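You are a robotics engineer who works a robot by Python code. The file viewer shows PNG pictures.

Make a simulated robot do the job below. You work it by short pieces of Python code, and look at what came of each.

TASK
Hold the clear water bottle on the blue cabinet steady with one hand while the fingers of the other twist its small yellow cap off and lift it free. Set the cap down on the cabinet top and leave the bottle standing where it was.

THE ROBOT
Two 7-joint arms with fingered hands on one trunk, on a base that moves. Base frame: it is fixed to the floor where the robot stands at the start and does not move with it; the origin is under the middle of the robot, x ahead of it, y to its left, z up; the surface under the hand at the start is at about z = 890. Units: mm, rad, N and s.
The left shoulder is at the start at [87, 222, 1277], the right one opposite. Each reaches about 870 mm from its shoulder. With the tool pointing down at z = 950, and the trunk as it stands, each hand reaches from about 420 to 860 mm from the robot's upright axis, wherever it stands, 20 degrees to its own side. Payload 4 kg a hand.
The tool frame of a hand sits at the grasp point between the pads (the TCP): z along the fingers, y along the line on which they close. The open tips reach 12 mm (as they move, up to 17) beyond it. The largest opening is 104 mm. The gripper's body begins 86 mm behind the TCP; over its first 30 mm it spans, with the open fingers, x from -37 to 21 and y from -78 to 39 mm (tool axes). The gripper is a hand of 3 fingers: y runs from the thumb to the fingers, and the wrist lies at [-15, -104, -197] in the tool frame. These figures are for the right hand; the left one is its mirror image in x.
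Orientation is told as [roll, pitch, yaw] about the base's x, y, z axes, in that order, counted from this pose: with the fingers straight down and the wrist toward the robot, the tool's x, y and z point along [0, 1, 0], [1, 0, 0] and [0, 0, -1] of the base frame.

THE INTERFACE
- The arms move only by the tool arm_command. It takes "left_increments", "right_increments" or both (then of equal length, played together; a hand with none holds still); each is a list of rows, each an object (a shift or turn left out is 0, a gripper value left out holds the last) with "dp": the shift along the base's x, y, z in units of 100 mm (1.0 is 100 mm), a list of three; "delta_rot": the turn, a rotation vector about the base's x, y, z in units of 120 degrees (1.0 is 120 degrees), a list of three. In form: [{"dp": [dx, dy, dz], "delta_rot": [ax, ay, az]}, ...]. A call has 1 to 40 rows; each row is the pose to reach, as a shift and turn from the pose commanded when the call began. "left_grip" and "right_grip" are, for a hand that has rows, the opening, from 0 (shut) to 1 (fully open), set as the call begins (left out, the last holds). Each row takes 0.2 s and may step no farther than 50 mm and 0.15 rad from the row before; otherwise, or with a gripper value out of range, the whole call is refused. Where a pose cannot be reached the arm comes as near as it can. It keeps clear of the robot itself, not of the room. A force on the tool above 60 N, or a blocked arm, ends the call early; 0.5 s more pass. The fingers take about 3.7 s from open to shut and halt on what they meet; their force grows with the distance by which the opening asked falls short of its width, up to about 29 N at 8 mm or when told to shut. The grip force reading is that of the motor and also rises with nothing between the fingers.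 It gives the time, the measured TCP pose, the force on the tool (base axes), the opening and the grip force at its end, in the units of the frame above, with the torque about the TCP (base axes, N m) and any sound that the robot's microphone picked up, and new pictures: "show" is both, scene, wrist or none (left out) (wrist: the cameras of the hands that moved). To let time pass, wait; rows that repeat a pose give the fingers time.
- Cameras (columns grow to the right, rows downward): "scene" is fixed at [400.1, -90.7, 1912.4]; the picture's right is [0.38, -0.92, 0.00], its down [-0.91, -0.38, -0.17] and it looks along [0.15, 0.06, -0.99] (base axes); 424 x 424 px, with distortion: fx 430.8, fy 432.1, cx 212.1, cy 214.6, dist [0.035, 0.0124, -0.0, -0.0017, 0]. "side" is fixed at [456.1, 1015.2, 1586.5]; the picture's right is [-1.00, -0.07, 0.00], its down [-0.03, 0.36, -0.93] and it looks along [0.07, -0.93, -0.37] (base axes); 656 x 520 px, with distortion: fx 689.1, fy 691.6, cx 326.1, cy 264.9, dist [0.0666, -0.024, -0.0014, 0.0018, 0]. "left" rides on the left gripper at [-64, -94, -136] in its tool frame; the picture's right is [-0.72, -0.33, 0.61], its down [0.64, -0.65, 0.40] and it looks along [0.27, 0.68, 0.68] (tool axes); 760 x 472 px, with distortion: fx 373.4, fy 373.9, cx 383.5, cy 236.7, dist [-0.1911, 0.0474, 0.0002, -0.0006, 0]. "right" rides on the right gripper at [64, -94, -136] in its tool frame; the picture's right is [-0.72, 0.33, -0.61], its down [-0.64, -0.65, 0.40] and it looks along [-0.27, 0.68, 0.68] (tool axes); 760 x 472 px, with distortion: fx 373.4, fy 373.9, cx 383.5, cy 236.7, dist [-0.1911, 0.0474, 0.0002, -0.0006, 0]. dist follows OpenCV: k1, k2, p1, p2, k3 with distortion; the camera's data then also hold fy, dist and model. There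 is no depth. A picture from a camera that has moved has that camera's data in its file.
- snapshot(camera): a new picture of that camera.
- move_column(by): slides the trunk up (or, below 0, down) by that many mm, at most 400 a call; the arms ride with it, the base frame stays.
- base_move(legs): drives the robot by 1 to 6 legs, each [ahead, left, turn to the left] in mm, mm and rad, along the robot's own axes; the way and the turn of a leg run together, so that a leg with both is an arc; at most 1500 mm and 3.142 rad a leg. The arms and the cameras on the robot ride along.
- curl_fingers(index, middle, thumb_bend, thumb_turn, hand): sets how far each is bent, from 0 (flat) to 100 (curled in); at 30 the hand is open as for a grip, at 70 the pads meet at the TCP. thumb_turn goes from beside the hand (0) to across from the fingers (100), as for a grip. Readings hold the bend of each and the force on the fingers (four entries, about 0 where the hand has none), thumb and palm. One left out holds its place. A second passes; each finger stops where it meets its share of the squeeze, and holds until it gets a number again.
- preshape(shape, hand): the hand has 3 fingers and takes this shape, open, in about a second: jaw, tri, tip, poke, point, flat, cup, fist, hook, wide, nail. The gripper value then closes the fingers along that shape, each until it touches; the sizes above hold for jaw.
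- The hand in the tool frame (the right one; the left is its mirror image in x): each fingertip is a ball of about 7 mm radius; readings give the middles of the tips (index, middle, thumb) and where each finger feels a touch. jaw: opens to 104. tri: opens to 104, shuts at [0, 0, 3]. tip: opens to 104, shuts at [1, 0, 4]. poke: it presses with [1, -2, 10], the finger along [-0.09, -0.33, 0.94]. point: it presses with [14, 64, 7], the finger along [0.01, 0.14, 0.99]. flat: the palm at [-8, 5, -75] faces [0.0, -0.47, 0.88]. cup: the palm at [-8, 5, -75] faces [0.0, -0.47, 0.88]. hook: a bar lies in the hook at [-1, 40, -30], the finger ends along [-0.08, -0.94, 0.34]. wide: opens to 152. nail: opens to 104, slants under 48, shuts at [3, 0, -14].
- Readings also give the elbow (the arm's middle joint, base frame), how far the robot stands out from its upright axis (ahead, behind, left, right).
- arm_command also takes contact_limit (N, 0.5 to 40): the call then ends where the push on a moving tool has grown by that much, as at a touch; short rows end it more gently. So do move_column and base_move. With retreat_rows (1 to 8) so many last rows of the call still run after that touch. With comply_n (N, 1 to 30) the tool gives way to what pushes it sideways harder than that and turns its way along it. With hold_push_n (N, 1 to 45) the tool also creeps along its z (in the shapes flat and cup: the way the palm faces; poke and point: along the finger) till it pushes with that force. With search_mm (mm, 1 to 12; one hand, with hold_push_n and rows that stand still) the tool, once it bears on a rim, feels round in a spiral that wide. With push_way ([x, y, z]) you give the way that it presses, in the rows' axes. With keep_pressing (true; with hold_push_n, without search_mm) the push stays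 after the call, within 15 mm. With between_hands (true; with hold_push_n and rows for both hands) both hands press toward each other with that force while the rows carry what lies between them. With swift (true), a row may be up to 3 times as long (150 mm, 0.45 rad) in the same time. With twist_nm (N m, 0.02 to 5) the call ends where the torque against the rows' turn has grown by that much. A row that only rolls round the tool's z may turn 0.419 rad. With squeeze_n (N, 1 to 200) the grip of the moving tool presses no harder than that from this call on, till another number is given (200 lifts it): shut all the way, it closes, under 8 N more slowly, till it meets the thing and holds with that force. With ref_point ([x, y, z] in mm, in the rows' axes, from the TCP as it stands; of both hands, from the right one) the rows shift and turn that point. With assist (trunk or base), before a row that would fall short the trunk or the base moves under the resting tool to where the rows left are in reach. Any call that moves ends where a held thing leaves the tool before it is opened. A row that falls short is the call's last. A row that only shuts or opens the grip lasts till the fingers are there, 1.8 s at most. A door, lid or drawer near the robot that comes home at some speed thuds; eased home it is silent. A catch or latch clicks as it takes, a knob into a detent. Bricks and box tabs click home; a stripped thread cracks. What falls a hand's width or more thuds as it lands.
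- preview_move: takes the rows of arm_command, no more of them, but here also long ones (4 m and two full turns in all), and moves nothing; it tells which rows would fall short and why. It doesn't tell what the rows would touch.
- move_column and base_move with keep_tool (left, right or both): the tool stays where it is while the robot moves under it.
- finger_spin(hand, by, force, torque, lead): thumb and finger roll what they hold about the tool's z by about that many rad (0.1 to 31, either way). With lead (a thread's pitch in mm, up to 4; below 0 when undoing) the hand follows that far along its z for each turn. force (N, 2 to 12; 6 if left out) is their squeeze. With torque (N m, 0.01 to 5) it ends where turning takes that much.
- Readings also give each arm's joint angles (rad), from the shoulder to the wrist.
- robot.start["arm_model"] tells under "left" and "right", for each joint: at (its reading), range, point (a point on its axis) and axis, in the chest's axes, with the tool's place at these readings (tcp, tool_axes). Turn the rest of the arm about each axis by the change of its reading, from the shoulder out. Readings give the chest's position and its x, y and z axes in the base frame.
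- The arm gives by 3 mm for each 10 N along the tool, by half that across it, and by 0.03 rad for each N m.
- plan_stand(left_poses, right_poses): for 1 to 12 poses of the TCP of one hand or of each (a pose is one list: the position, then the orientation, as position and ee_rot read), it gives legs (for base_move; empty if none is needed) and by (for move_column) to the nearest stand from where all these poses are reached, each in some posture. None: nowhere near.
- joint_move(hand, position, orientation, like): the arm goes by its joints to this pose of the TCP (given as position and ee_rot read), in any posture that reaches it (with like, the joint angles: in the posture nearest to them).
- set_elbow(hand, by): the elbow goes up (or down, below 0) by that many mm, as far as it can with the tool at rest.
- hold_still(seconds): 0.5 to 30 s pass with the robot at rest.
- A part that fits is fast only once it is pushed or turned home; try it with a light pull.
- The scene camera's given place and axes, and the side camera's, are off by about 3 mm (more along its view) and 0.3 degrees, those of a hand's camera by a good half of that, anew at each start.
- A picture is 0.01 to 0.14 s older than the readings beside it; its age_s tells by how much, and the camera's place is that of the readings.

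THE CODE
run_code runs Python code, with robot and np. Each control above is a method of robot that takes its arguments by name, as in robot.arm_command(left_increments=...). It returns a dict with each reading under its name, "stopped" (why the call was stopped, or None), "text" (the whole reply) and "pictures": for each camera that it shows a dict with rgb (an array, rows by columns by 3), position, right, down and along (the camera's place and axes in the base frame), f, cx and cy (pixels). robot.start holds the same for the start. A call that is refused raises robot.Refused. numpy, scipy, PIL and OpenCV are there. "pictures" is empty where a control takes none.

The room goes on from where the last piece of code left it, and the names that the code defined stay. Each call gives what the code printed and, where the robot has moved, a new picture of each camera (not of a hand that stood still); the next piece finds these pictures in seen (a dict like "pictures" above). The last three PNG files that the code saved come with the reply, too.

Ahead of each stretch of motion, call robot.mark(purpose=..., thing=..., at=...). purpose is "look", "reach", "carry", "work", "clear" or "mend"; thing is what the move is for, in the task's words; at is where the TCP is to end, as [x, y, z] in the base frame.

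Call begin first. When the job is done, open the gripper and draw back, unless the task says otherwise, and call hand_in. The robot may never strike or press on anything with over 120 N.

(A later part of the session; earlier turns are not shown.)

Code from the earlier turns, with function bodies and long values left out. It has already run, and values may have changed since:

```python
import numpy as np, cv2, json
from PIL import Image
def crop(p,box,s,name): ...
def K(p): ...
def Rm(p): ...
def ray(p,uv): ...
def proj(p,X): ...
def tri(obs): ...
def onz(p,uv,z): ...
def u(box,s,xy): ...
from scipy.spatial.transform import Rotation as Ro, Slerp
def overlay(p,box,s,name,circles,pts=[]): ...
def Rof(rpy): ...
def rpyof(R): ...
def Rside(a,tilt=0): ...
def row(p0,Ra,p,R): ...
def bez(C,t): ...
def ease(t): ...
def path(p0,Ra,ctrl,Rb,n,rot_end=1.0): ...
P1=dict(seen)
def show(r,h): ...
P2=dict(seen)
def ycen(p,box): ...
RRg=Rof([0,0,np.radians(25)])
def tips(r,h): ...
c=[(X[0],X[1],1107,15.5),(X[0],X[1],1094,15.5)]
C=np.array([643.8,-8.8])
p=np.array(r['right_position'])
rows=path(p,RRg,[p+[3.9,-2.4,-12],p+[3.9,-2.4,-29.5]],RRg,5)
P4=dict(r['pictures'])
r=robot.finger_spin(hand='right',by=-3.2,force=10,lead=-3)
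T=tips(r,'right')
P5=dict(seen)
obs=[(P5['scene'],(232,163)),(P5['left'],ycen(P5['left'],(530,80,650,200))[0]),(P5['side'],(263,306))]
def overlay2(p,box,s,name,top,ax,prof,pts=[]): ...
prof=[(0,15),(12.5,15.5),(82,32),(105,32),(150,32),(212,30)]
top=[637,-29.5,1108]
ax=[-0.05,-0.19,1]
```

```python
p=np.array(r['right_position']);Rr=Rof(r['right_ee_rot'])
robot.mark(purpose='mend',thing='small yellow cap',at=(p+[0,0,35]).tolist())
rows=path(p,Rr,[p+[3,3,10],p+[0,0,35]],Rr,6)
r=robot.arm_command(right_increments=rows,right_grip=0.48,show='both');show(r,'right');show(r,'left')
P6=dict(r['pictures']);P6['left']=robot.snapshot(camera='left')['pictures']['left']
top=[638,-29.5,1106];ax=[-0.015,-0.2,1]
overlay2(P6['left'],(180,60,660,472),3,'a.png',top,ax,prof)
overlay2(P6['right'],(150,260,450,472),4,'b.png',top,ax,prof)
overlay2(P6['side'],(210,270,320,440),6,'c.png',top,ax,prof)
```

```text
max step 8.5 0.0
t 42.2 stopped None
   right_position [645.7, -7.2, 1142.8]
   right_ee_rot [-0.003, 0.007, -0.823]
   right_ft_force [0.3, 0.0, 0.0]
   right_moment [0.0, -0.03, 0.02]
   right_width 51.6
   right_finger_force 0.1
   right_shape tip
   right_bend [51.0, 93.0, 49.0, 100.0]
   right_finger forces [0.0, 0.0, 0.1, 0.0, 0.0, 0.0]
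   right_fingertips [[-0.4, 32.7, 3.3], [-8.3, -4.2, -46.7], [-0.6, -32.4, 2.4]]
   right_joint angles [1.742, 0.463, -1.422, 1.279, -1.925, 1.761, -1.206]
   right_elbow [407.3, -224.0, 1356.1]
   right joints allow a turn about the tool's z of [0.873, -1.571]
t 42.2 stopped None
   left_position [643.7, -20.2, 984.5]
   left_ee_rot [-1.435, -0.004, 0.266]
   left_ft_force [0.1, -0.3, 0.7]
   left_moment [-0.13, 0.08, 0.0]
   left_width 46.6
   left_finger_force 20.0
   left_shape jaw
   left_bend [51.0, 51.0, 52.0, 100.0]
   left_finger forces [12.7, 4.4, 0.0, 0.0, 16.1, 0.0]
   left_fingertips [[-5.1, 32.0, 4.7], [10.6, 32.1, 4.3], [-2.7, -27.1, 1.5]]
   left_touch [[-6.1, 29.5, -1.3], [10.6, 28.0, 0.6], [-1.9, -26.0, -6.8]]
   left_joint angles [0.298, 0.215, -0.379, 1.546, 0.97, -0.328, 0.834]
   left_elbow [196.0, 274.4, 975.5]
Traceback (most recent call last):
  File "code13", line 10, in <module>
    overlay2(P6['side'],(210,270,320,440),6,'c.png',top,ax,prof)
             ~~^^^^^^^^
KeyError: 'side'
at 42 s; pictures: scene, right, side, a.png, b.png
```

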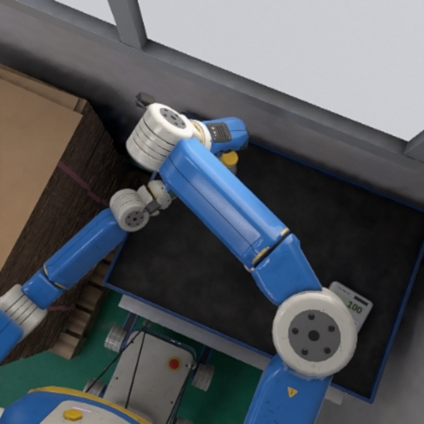

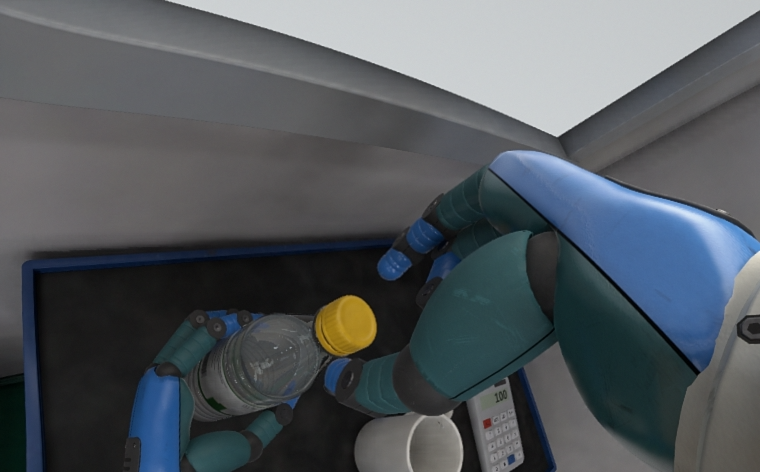

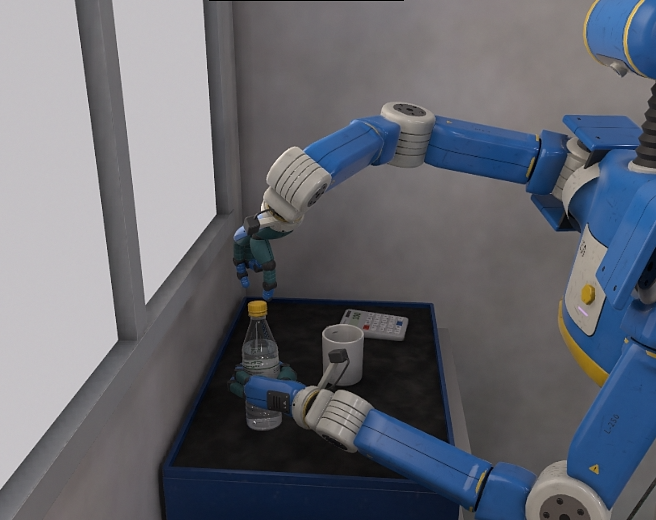

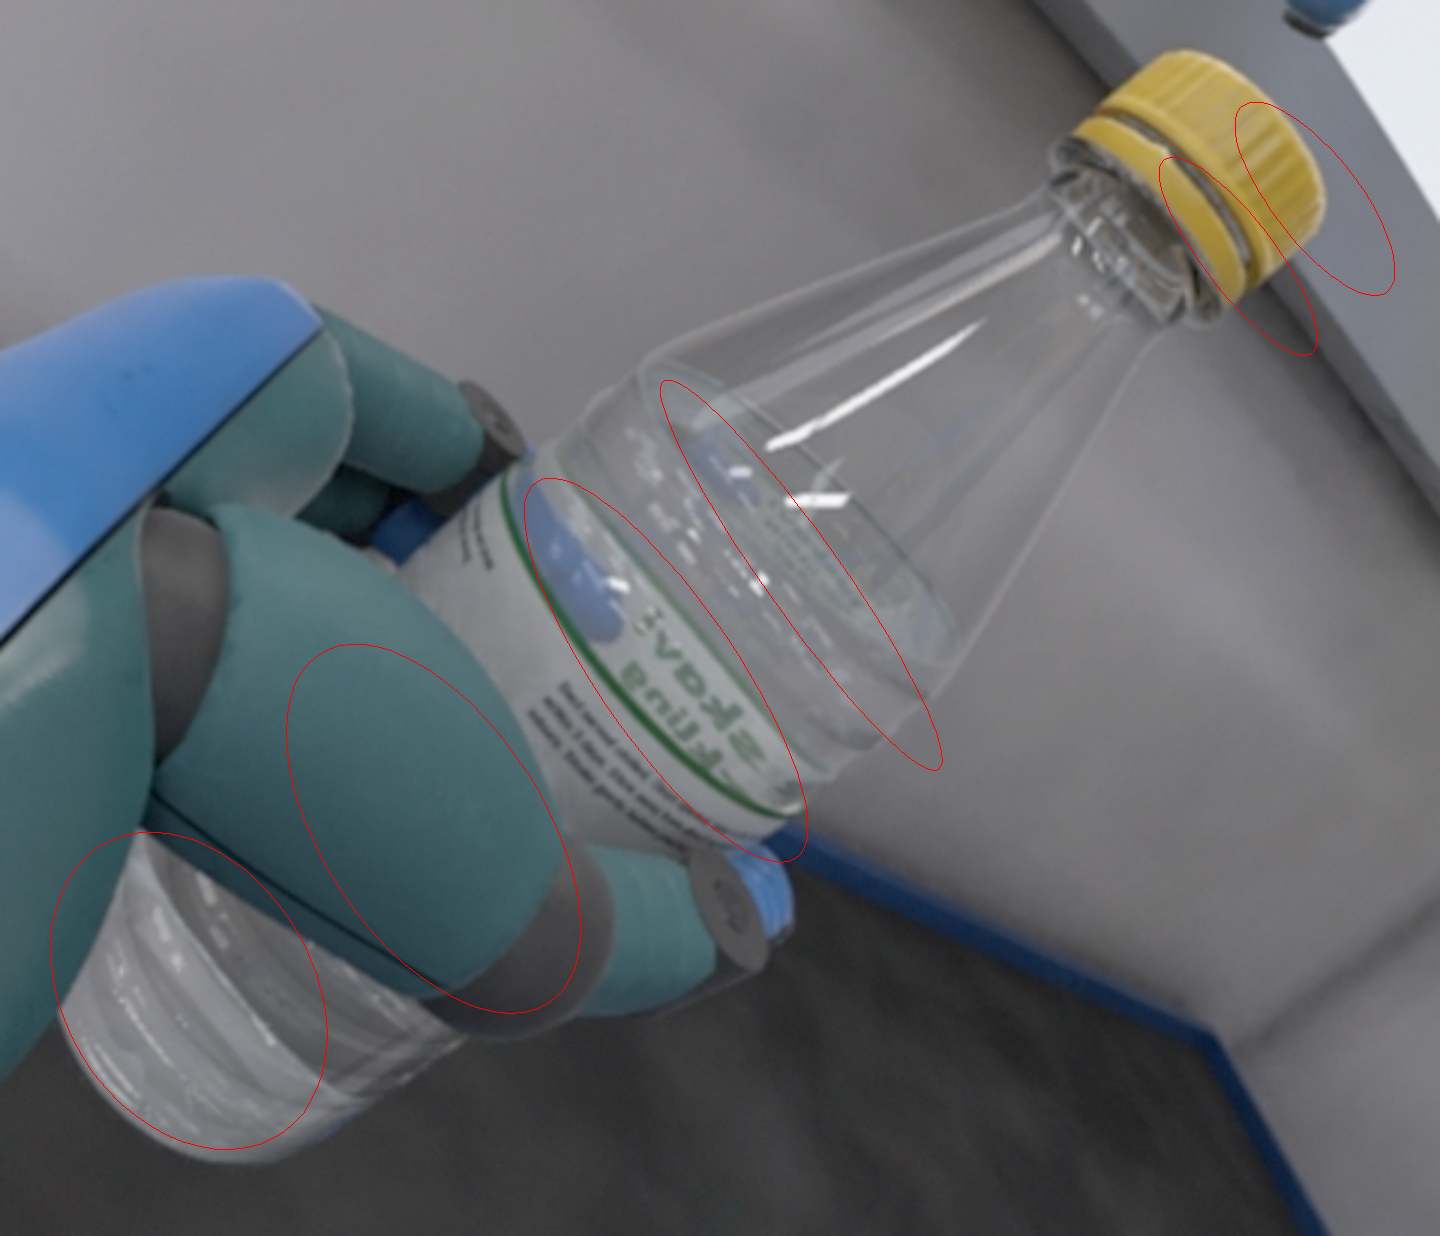

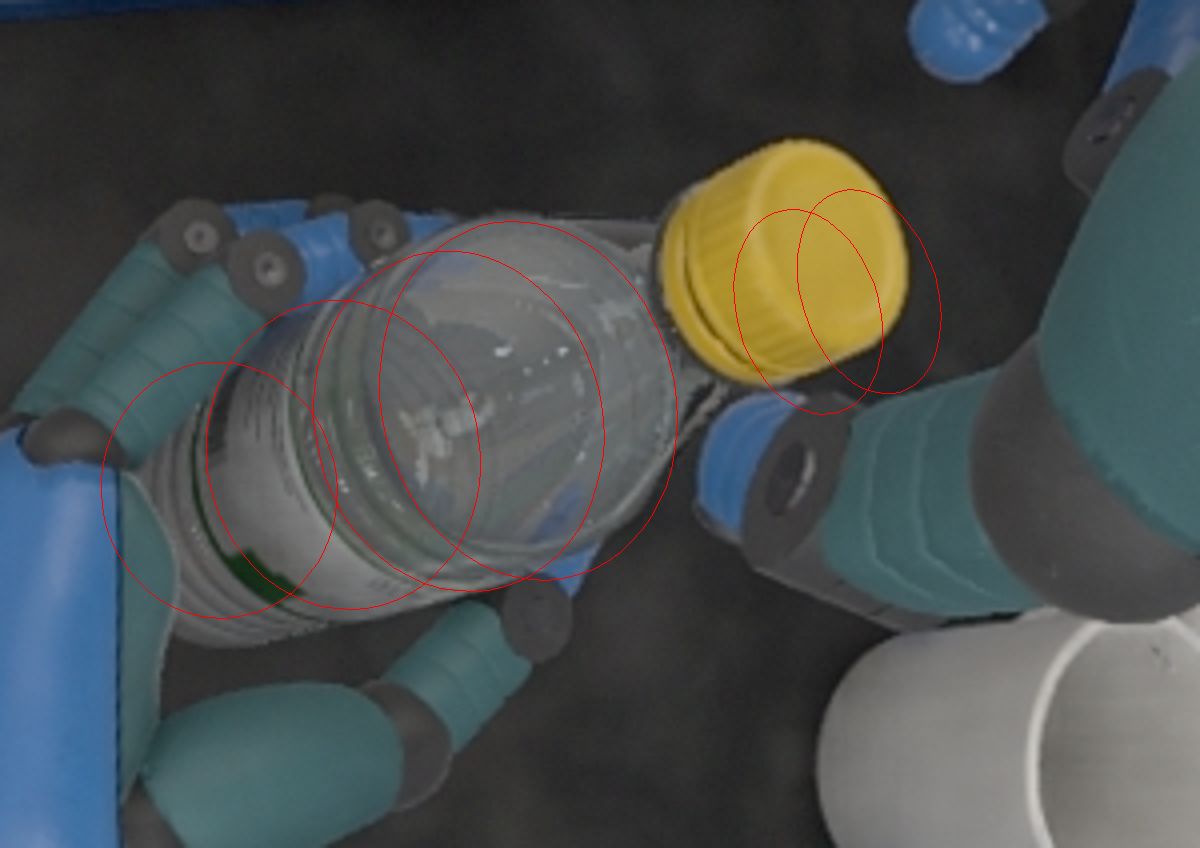

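```python
from scipy.optimize import least_squares
P6['side']=seen['side']
def circ(top,ax,d,rr,n=360):
    t=np.linspace(0,2*np.pi,n);ax=np.array(ax,float)/np.linalg.norm(ax);e1=np.cross([0,1,0],ax);e1/=np.linalg.norm(e1);e2=np.cross(ax,e1)
    return np.array(top)-d*ax+rr*(np.outer(np.cos(t),e1)+np.outer(np.sin(t),e2))
def cd(p,pts,Q):
    q=proj(p,Q);a=q[:-1];d=q[1:]-a;out=[]
    for x in pts:
        t=np.clip(((x-a)*d).sum(1)/(d*d).sum(1),0,1);out.append(np.linalg.norm(a+t[:,None]*d-x,axis=1).min())
    return np.array(out)
g1=np.array([u((270,120),3,x) for x in [(390,460),(400,510),(440,580),(500,647),(560,692),(610,717),(640,718)]])
f=least_squares(lambda x:cd(P1['left'],g1,circ([641.8,-11,1107],[0,0,1],x[0],x[1])),[105,32]);print(f.x,f.fun.round(1));dl,rl=f.x
Xc,e=tri([(P6['right'],ycen(P6['right'],(300,280,390,370))[0]),(P6['left'],ycen(P6['left'],(520,60,640,180))[0])]);print(Xc,e)
g6=np.array([u((180,60),3,x) for x in [(504,485),(520,545),(570,620),(630,687),(700,765),(760,808),(795,815)]])
gr=np.array([u((150,260),4,x) for x in [(197,420),(202,480),(228,540),(290,605)]])
def res(x):
    ax=np.array([x[0],x[1],1]);ax/=np.linalg.norm(ax);top=Xc+7*ax
    return cd(P6['left'],g6,circ(top,ax,dl+x[2],rl))
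f=least_squares(res,[0.03,-0.16,0]);print(f.x,f.fun.round(1))
ax=np.array([f.x[0],f.x[1],1]);ax/=np.linalg.norm(ax);top=Xc+7*ax;print(top,top-217*ax,np.degrees(np.arccos(ax[2])))
prof=[(0,15),(12.5,15.5),(dl,rl),(155,rl),(212,30)]
overlay2(P6['left'],(180,60,660,472),2,'a.png',top,ax,prof)
overlay2(P6['right'],(150,260,450,472),4,'b.png',top,ax,prof)
overlay2(P6['side'],(210,270,320,440),6,'c.png',top,ax,prof)
```

```text
[104.58457334  31.97935389] [0.  0.5 0.4 0.  0.8 0.1 0.1]
[ 645.20893639  -19.30468592 1101.33213871] [array([-0.1, -0. ]), array([0.1, 0.1])]
[ 0.0538842  -0.17017628 -1.79414935] [0.6 1.6 0.4 1.6 0.  0.2 0.2]
[ 645.58025639  -20.47738324 1108.22321282] [634.06933645  15.87623391 894.5999153 ] 10.120895508374463
at 42 s; pictures: a.png, b.png, c.png
```

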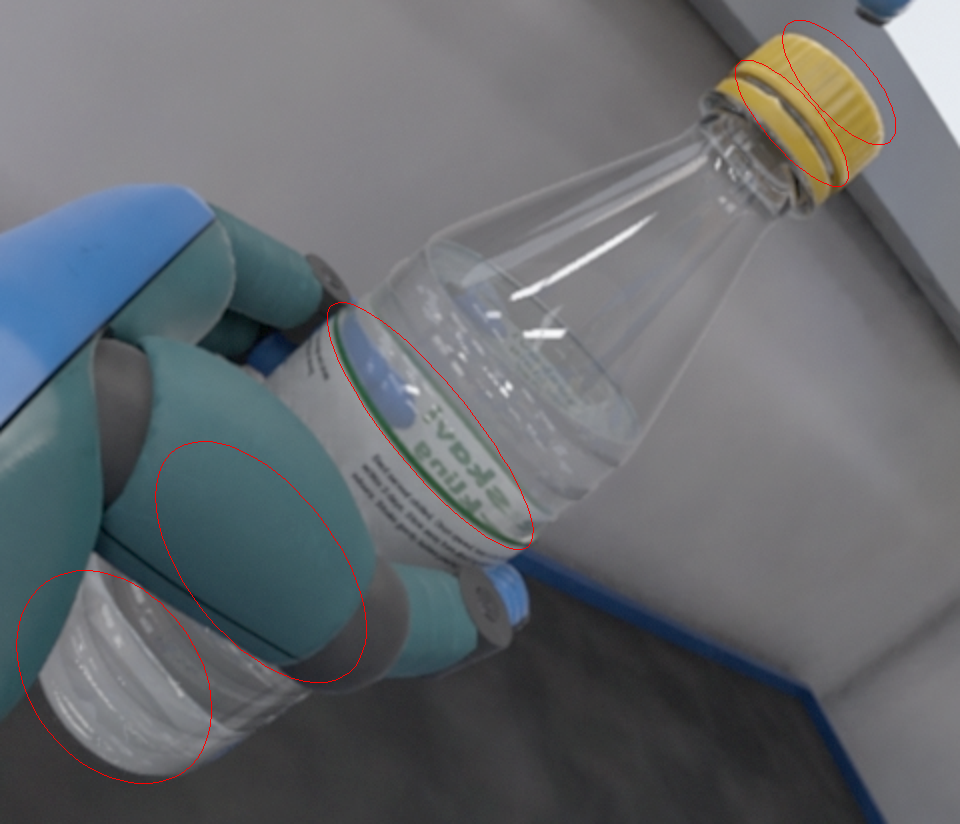

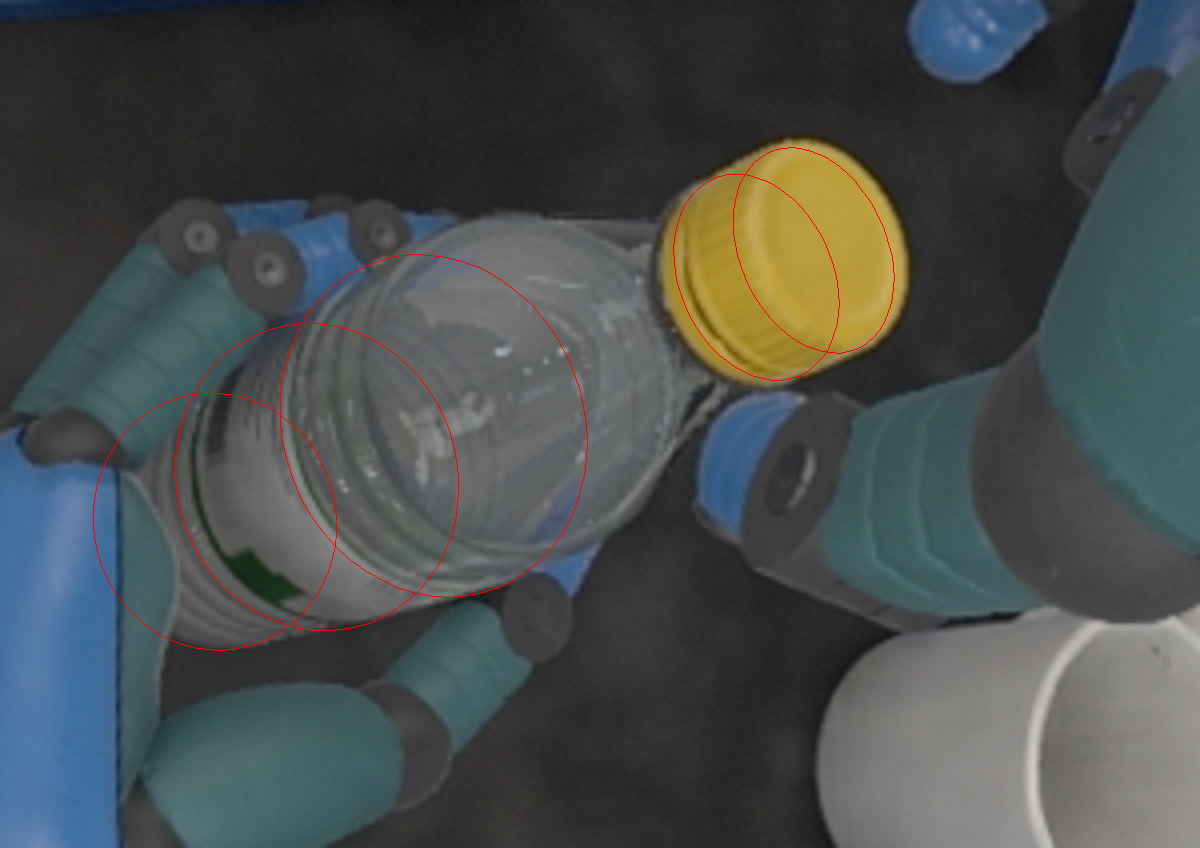

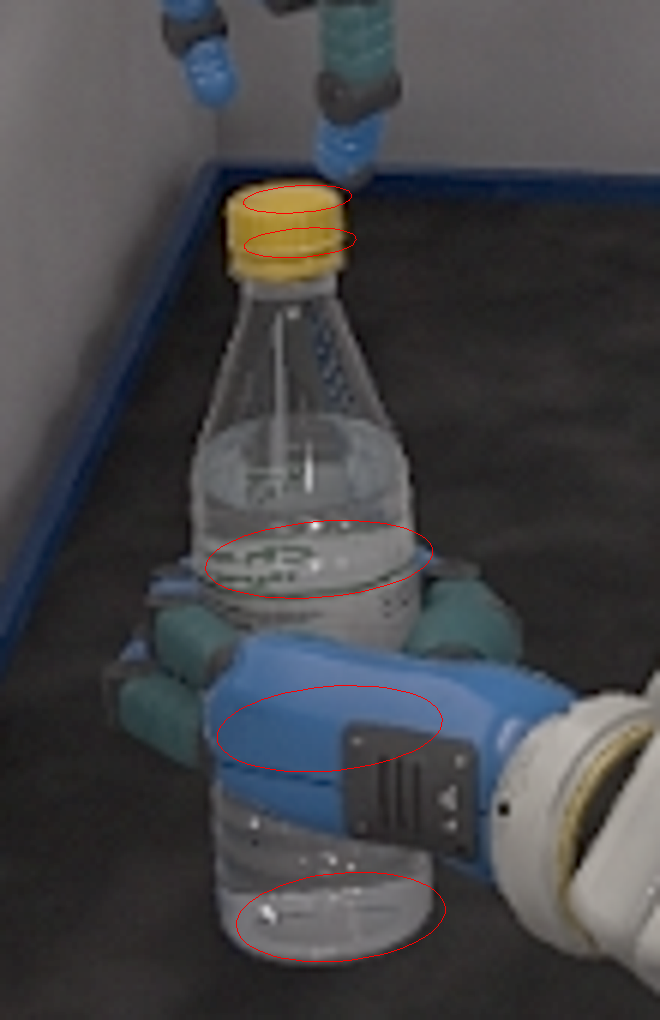

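```python
p=np.array(r['left_position']);Ra=Rof(r['left_ee_rot'])
axb=np.array([0.05,-0.16,1]);axb/=np.linalg.norm(axb)
G=top-axb*((top[2]-985)/axb[2]);print(G)
rv=np.cross(axb,[0,0,1]);rv=rv/np.linalg.norm(rv)*np.arccos(axb[2])
dR=Ro.from_rotvec(rv).as_matrix();Rb=dR@Ra
G2=np.array([641.5,-10.5,987.0]);p2=G2+dR@(p-G);print(p2,rpyof(Rb),'wrist',p2+Rb@np.array([15,-104,-197]))
rows=path(p,Ra,[p+[0,0,7],p2+[0,0,1],p2],Rb,7)
pv=robot.preview_move(left_increments=rows);print(pv['text'])
robot.mark(purpose='mend',thing='clear water bottle',at=(p2-[0,0,6]).tolist())
r=robot.arm_command(left_increments=rows,left_grip=0.0,squeeze_n=27,show='both');show(r,'left')
P7={k:robot.snapshot(camera=k)['pictures'][k] for k in ('left','right','side')}
def allyellow(p):
    im=p['rgb'].astype(float); m=((im[...,0]-im[...,2]>55)&(im[...,1]-im[...,2]>42)&(im[...,2]<0.55*im[...,0])).astype(np.uint8)
    md=cv2.dilate(m,np.ones((9,9)));n,lab,st,ce=cv2.connectedComponentsWithStats(md)
    q=proj(p,[642,-10,1100])[0];ids=[i for i in range(1,n) if st[i,4]>300]
    i=min(ids,key=lambda i:np.linalg.norm(ce[i]-q));x,y,w,h=st[i,:4];return ycen(p,(x,y,x+w,y+h))[0]
Xc,e=tri([(P7[k],allyellow(P7[k])) for k in('left','right')]);print(Xc,e)
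top=Xc+[0,0,7];ax=[0,0,1]
overlay2(P7['left'],(180,40,660,472),2,'a.png',top,ax,prof)
overlay2(P7['right'],(150,260,450,472),4,'b.png',top,ax,prof)
overlay2(P7['side'],(210,270,320,440),6,'c.png',top,ax,prof)
```

```text
[ 6.39419096e+02 -7.61669191e-01  9.85000000e+02]
[645.72416718 -29.75677218 989.78531558] [-1.60098079 -0.01004163  0.267168  ] wrist [493.75670047 132.33174345 967.80345562]
max step 2.8 0.035
every row is in reach
left fingertips at the last pose, as now bent (base frame): [[677.0, -26.0, 995.0], [677.0, -27.0, 979.0], [619.0, -40.0, 991.0]]
t 44.9 stopped None
   left_position [644.5, -30.5, 990.3]
   left_ee_rot [-1.601, -0.016, 0.269]
   left_ft_force [0.4, 0.7, -3.9]
   left_moment [-0.07, -0.04, -0.01]
   left_width 44.3
   left_finger_force 27.0
   left_shape jaw
   left_bend [52.0, 51.0, 53.0, 100.0]
   left_finger forces [18.3, 8.7, 0.0, 0.0, 23.8, 0.0]
   left_fingertips [[-5.3, 30.6, 4.0], [11.2, 30.6, 4.2], [-0.7, -26.2, 2.4]]
   left_touch [[-6.0, 28.0, 0.4], [10.9, 27.6, 1.6], [-0.6, -25.6, -7.4]]
   left_joint angles [0.476, 0.457, -0.78, 1.464, 1.388, 0.145, 0.846]
   left_elbow [246.8, 334.6, 1017.2]
   left joints allow a turn about the tool's z of [1.222, -2.793]
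[ 638.92275753  -13.82078965 1105.85249804] [array([1.4, 0.6]), array([-0.9, -0.4])]
at 45 s; pictures: scene, left, side, a.png, b.png, c.png
```

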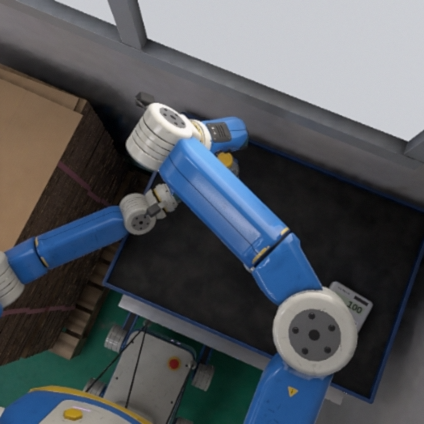

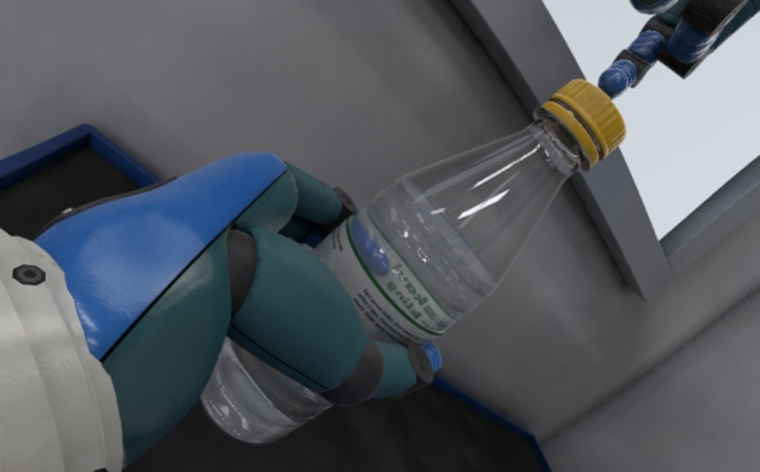

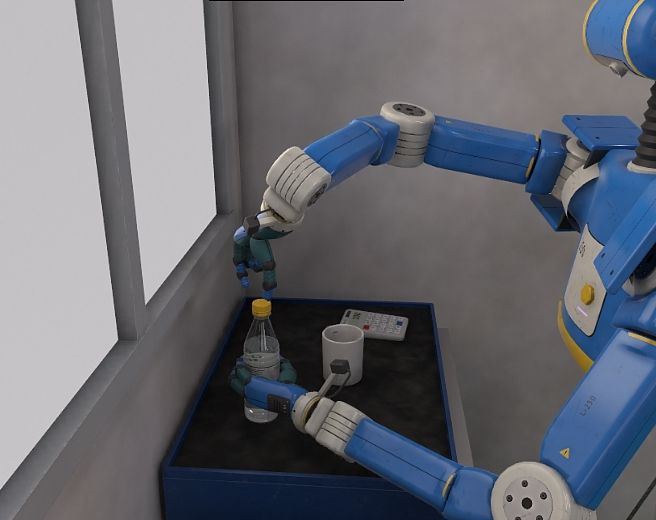

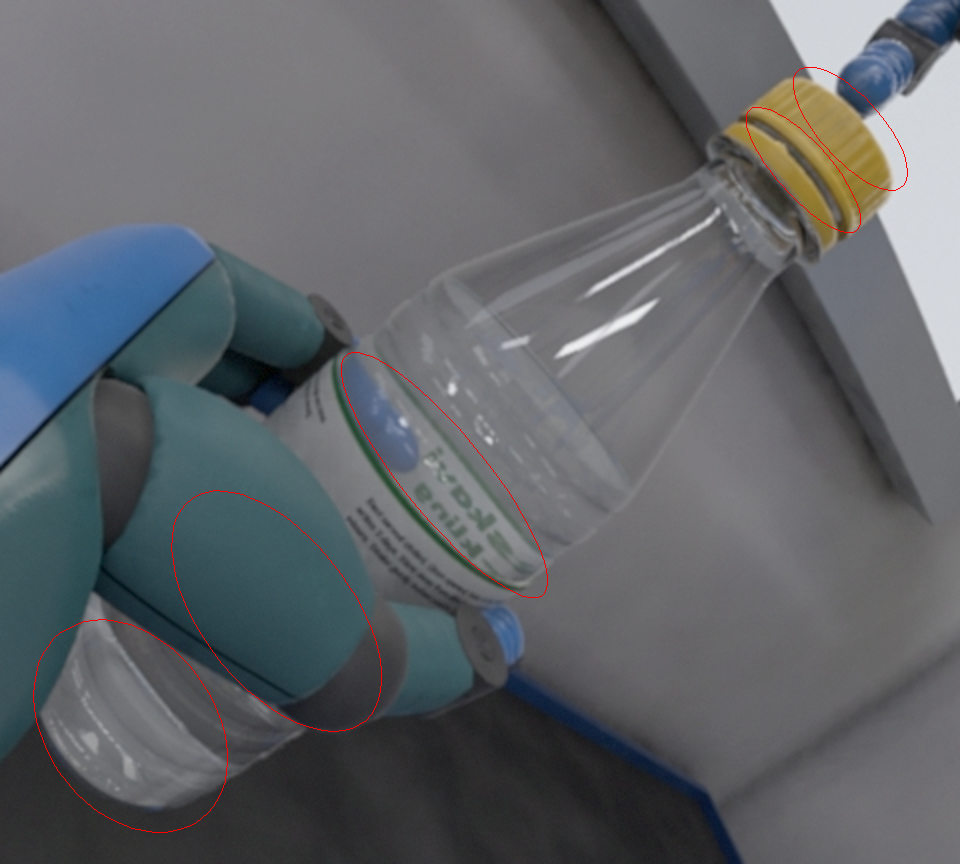

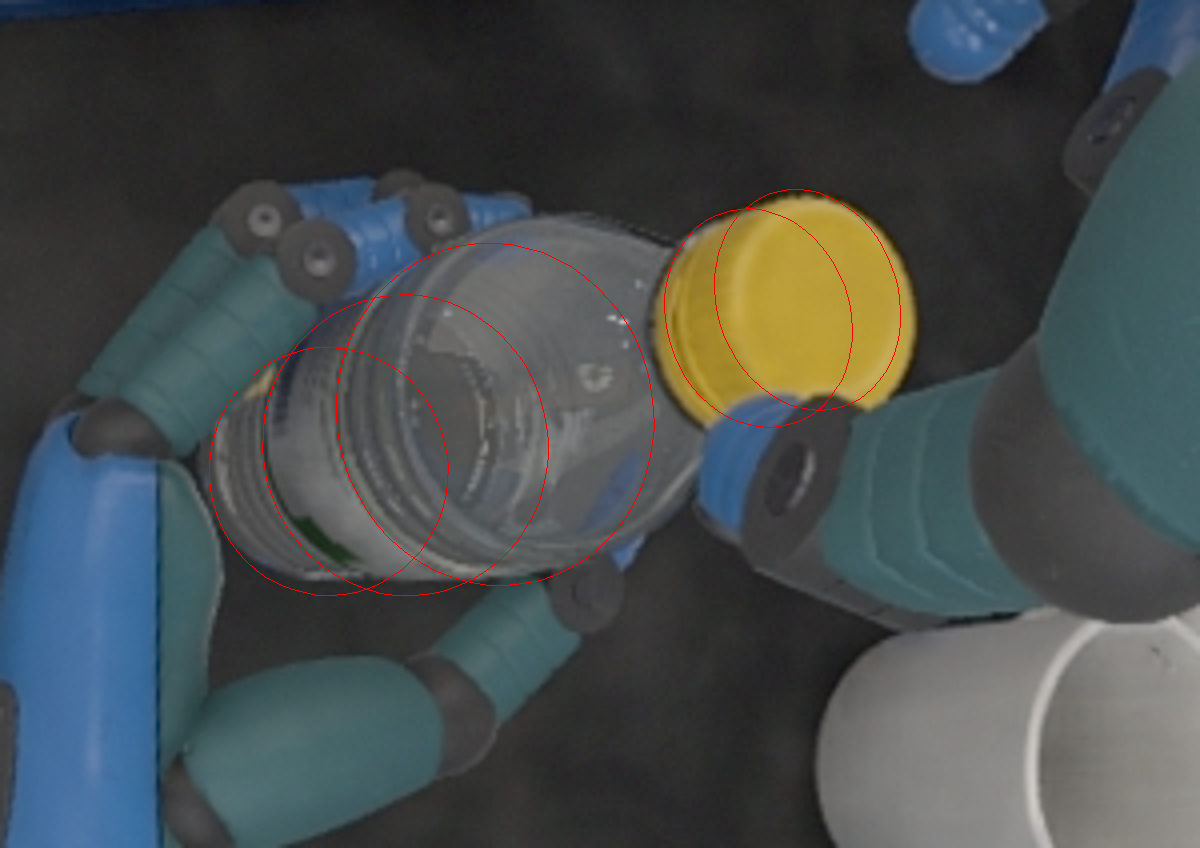

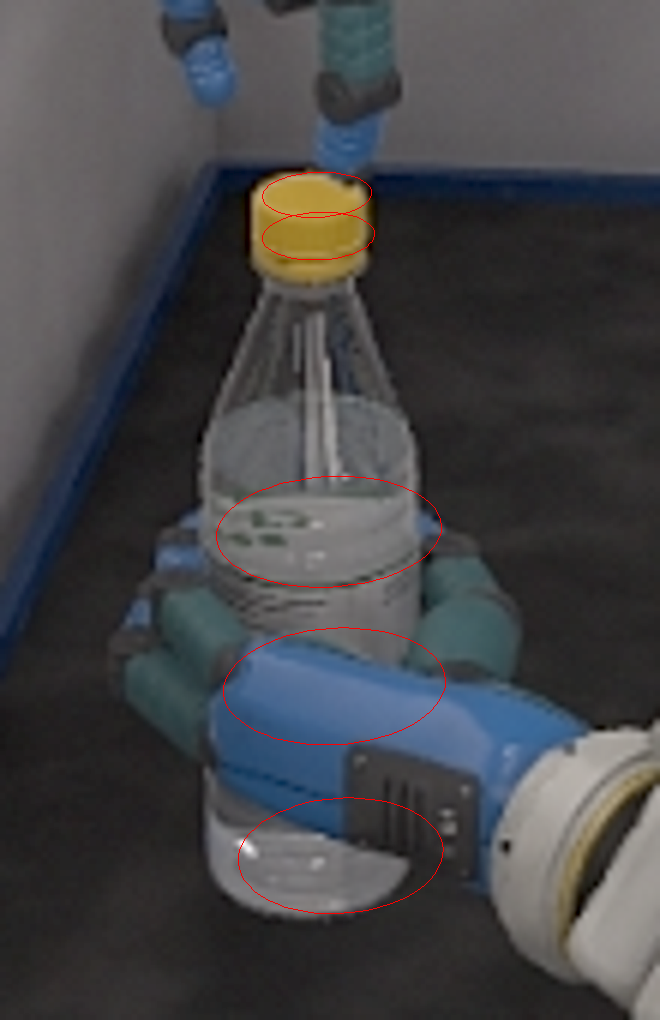

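```python
g7=np.array([u((180,40),2,x) for x in [(335,368),(346,408),(385,470),(430,524),(480,568),(515,587)]])
def fitax(pl,g,Xc):
    def res(x):
        ax=np.array([x[0],x[1],1]);ax/=np.linalg.norm(ax);return cd(pl,g,circ(Xc+7*ax,ax,dl+x[2],rl))
    f=least_squares(res,[0,0,0]);return f.x,f.fun.round(1)
print(fitax(P7['left'],g7,Xc))
axb=np.array([-0.027,-0.018,1]);axb/=np.linalg.norm(axb)
p=np.array(r['left_position']);Ra=Rof(r['left_ee_rot'])
G=Xc-axb*116
rv=np.cross(axb,[0,0,1]);dR=Ro.from_rotvec(rv).as_matrix();Rb=dR@Ra
p2=np.array([642,-10.5,G[2]-6])+dR@(p-G);print(G,p2)
rows=path(p,Ra,[p2+[0,0,4],p2],Rb,4,0.75)
r=robot.arm_command(left_increments=rows);show(r,'left')
r=robot.arm_command(left_increments=[{}]*5,hold_push_n=8,push_way=[0,0,-1],keep_pressing=True,show='both');show(r,'left')
P8={k:robot.snapshot(camera=k)['pictures'][k] for k in ('left','right','side')}
Xc,e=tri([(P8[k],allyellow(P8[k])) for k in('left','right')]);print(Xc,e)
top=Xc+[0,0,7];ax=[0,0,1]
overlay2(P8['left'],(180,40,660,472),2,'a.png',top,ax,prof)
overlay2(P8['right'],(150,260,450,472),4,'b.png',top,ax,prof)
overlay2(P8['side'],(210,270,320,440),6,'c.png',top,ax,prof)
```

```text
(array([-0.03030976, -0.02078223,  0.46133499]), array([0.2, 1.2, 0.2, 0.4, 0.9, 0.2]))
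[642.05310983 -11.73388811 989.91352385] [644.4609818  -29.25671747 984.57133017]
max step 2.0 0.016
t 45.9 stopped None
   left_position [645.5, -31.5, 984.7]
   left_ee_rot [-1.609, 0.01, 0.268]
   left_ft_force [-0.2, -0.6, -0.7]
   left_moment [-0.04, -0.03, -0.02]
   left_width 44.1
   left_finger_force 26.9
   left_shape jaw
   left_bend [52.0, 52.0, 53.0, 100.0]
   left_finger forces [18.6, 8.5, 0.0, 0.0, 24.1, 0.0]
   left_fingertips [[-5.3, 30.6, 4.0], [11.2, 30.6, 4.2], [-1.9, -27.4, 2.2]]
   left_touch [[-6.4, 28.4, 0.2], [10.9, 27.1, 1.1], [-2.2, -26.7, -7.4]]
   left_joint angles [0.489, 0.469, -0.808, 1.447, 1.382, 0.166, 0.899]
   left_elbow [246.4, 334.4, 1021.5]
   left joints allow a turn about the tool's z of [1.222, 0.0]
t 47.1 stopped None
   left_position [644.5, -30.0, 984.4]
   left_ee_rot [-1.61, 0.008, 0.268]
   left_ft_force [1.2, -0.4, 3.3]
   left_mean force [1.18, -0.87, 2.76]
   left_still pressing with 8
   left_moment [-0.01, -0.04, -0.01]
   left_width 44.0
   left_finger_force 27.2
   left_shape jaw
   left_bend [52.0, 51.0, 53.0, 100.0]
   left_finger forces [19.5, 8.9, 0.0, 0.0, 24.0, 0.1]
   left_fingertips [[-5.3, 30.6, 4.0], [11.2, 30.6, 4.2], [-1.9, -27.4, 2.2]]
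   left_touch [[-7.5, 27.1, 0.2], [11.2, 27.3, 2.1], [-1.8, -26.0, -6.6]]
   left_joint angles [0.494, 0.473, -0.82, 1.443, 1.375, 0.178, 0.915]
   left_elbow [251.6, 336.9, 1020.7]
   left joints allow a turn about the tool's z of [1.222, 0.0]
[ 640.92375973  -12.30530398 1099.51913924] [array([-0.5, -0.2]), array([0.3, 0.2])]
at 47 s; pictures: scene, left, side, a.png, b.png, c.png
```

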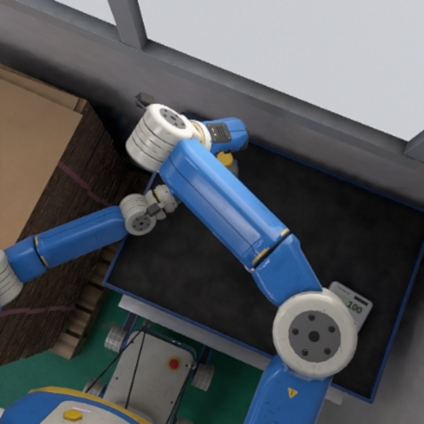

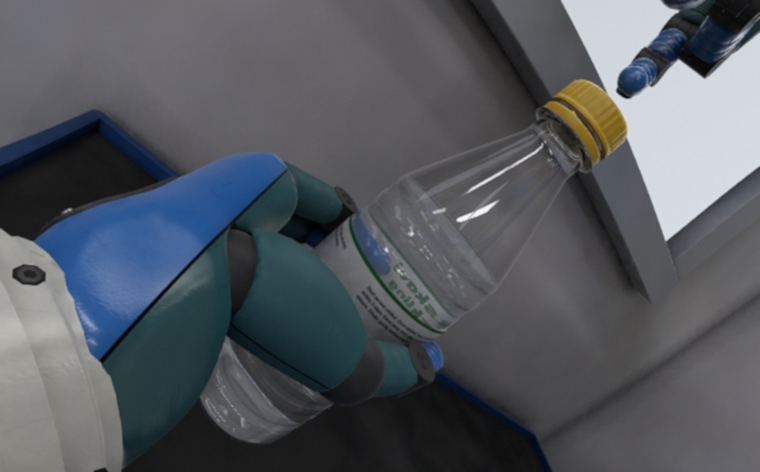

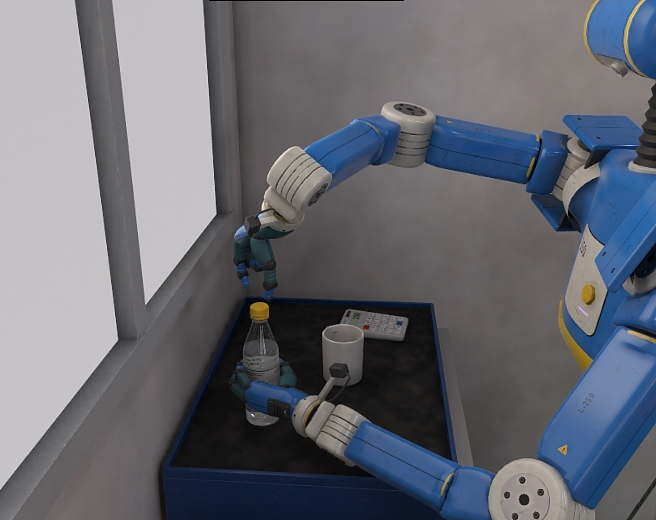

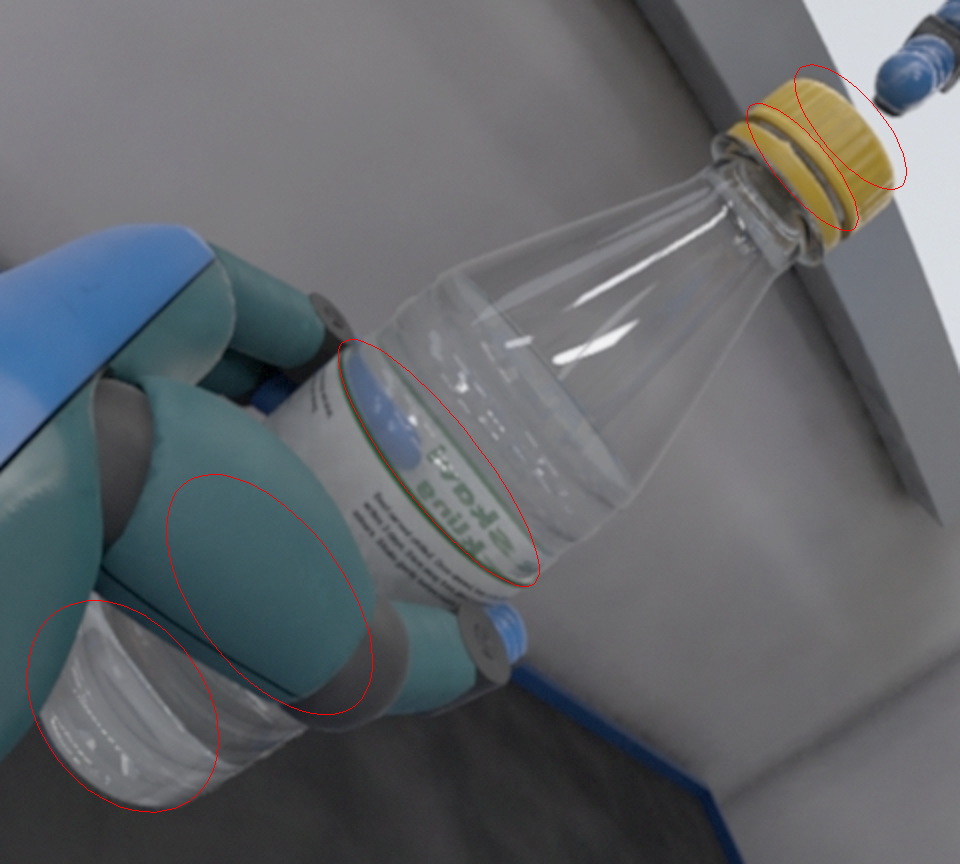

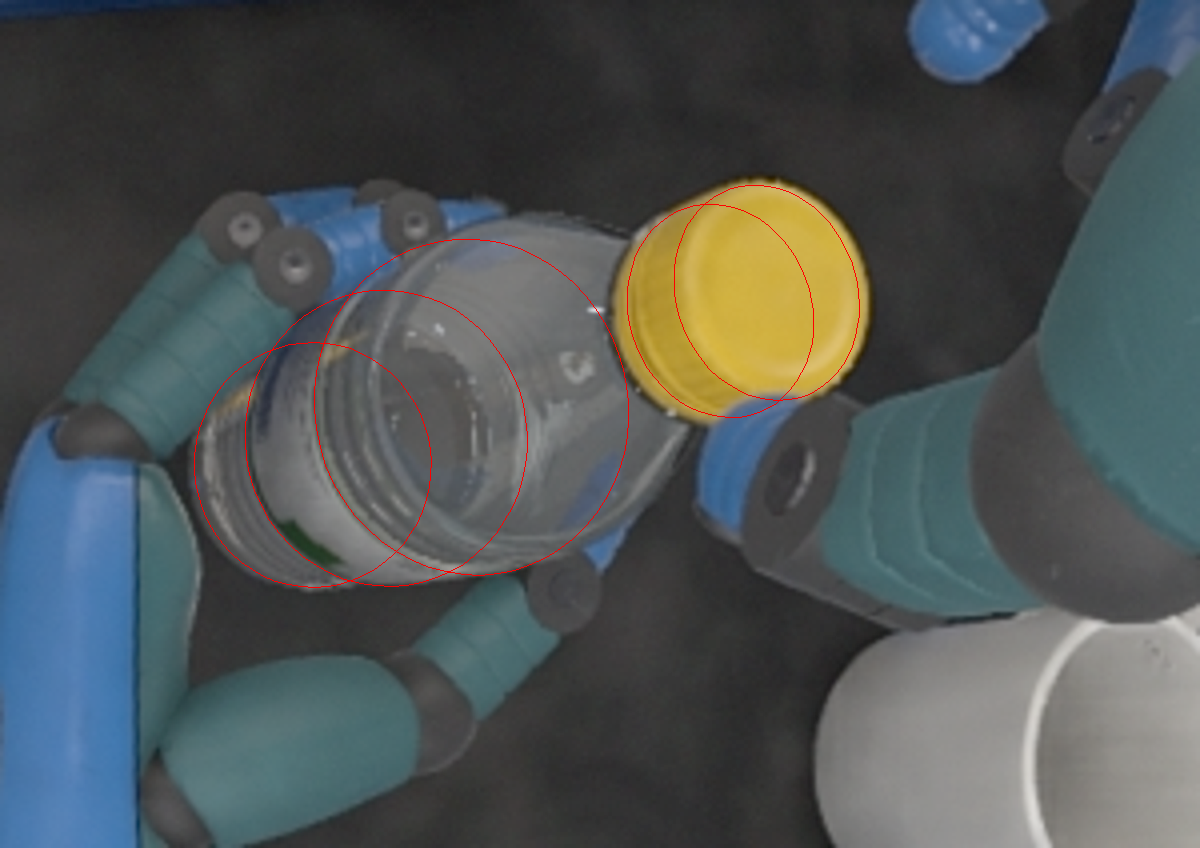

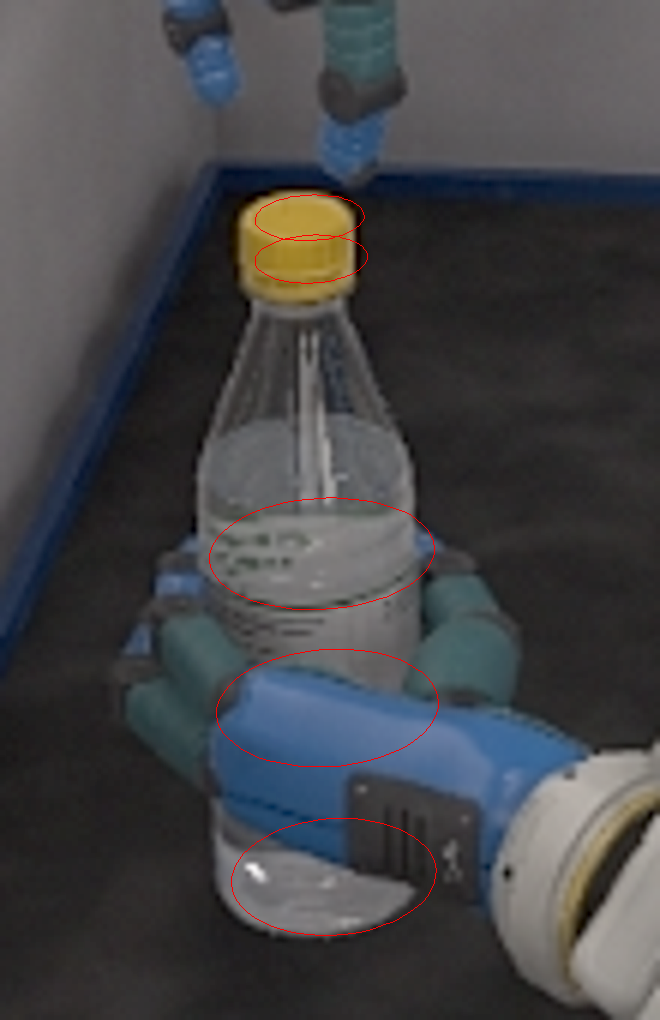

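```python
p=np.array(r['right_position']);Ra=Rof(r['right_ee_rot']);print(p,r['right_ee_rot'])
C=np.array([641.0,-12.3])
Rb=Rof([0,0,-0.823])
robot.mark(purpose='reach',thing='small yellow cap',at=[C[0],C[1],1103.5])
rows=path(p,Ra,[[C[0],C[1],1128],[C[0],C[1],1103.5]],Rb,6)
r=robot.arm_command(right_increments=rows,right_grip=0.40);show(r,'right');print(r['left_ft_force'],r['left_position'])
def look(r,extra=()):
    Q={k:robot.snapshot(camera=k)['pictures'][k] for k in ('left','right')}
    T=tips(r,'right');m=(T[0]+T[2])/2;print('mid of tips',m.round(1))
    cc=[(m[0],m[1],m[2]+6,15.5),(m[0],m[1],m[2]-6,15.5)]
    overlay(Q['left'],(470,20,730,220),4,'a.png',cc,[T[0],T[2]])
    overlay(Q['right'],(280,220,460,410),5,'b.png',cc,[T[0],T[2]])
    return Q
Q0=look(r)
```

```text
[ 645.5   -7.  1141.7] [-0.003, 0.007, -0.823]
max step 9.4 0.002
t 48.6 stopped None
   right_position [641.0, -12.6, 1103.2]
   right_ee_rot [0.003, 0.003, -0.824]
   right_ft_force [-0.2, -1.3, -0.6]
   right_moment [0.0, 0.0, 0.02]
   right_width 40.6
   right_finger_force 0.1
   right_shape tip
   right_bend [54.0, 93.0, 55.0, 100.0]
   right_finger forces [0.0, 0.0, 0.0, 0.1, 0.0, 0.0]
   right_fingertips [[0.1, 28.1, 4.1], [-8.3, -4.2, -46.7], [0.2, -28.8, 3.3]]
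   right_joint angles [1.688, 0.475, -1.456, 1.342, -1.96, 1.723, -1.143]
   right_elbow [407.4, -231.4, 1337.4]
   right joints allow a turn about the tool's z of [0.873, -1.571]
[0.8, -2.3, 4.4] [644.5, -29.9, 984.4]
mid of tips [ 640.9  -12.2 1099.5]
at 49 s; pictures: scene, right, side, a.png, b.png
```

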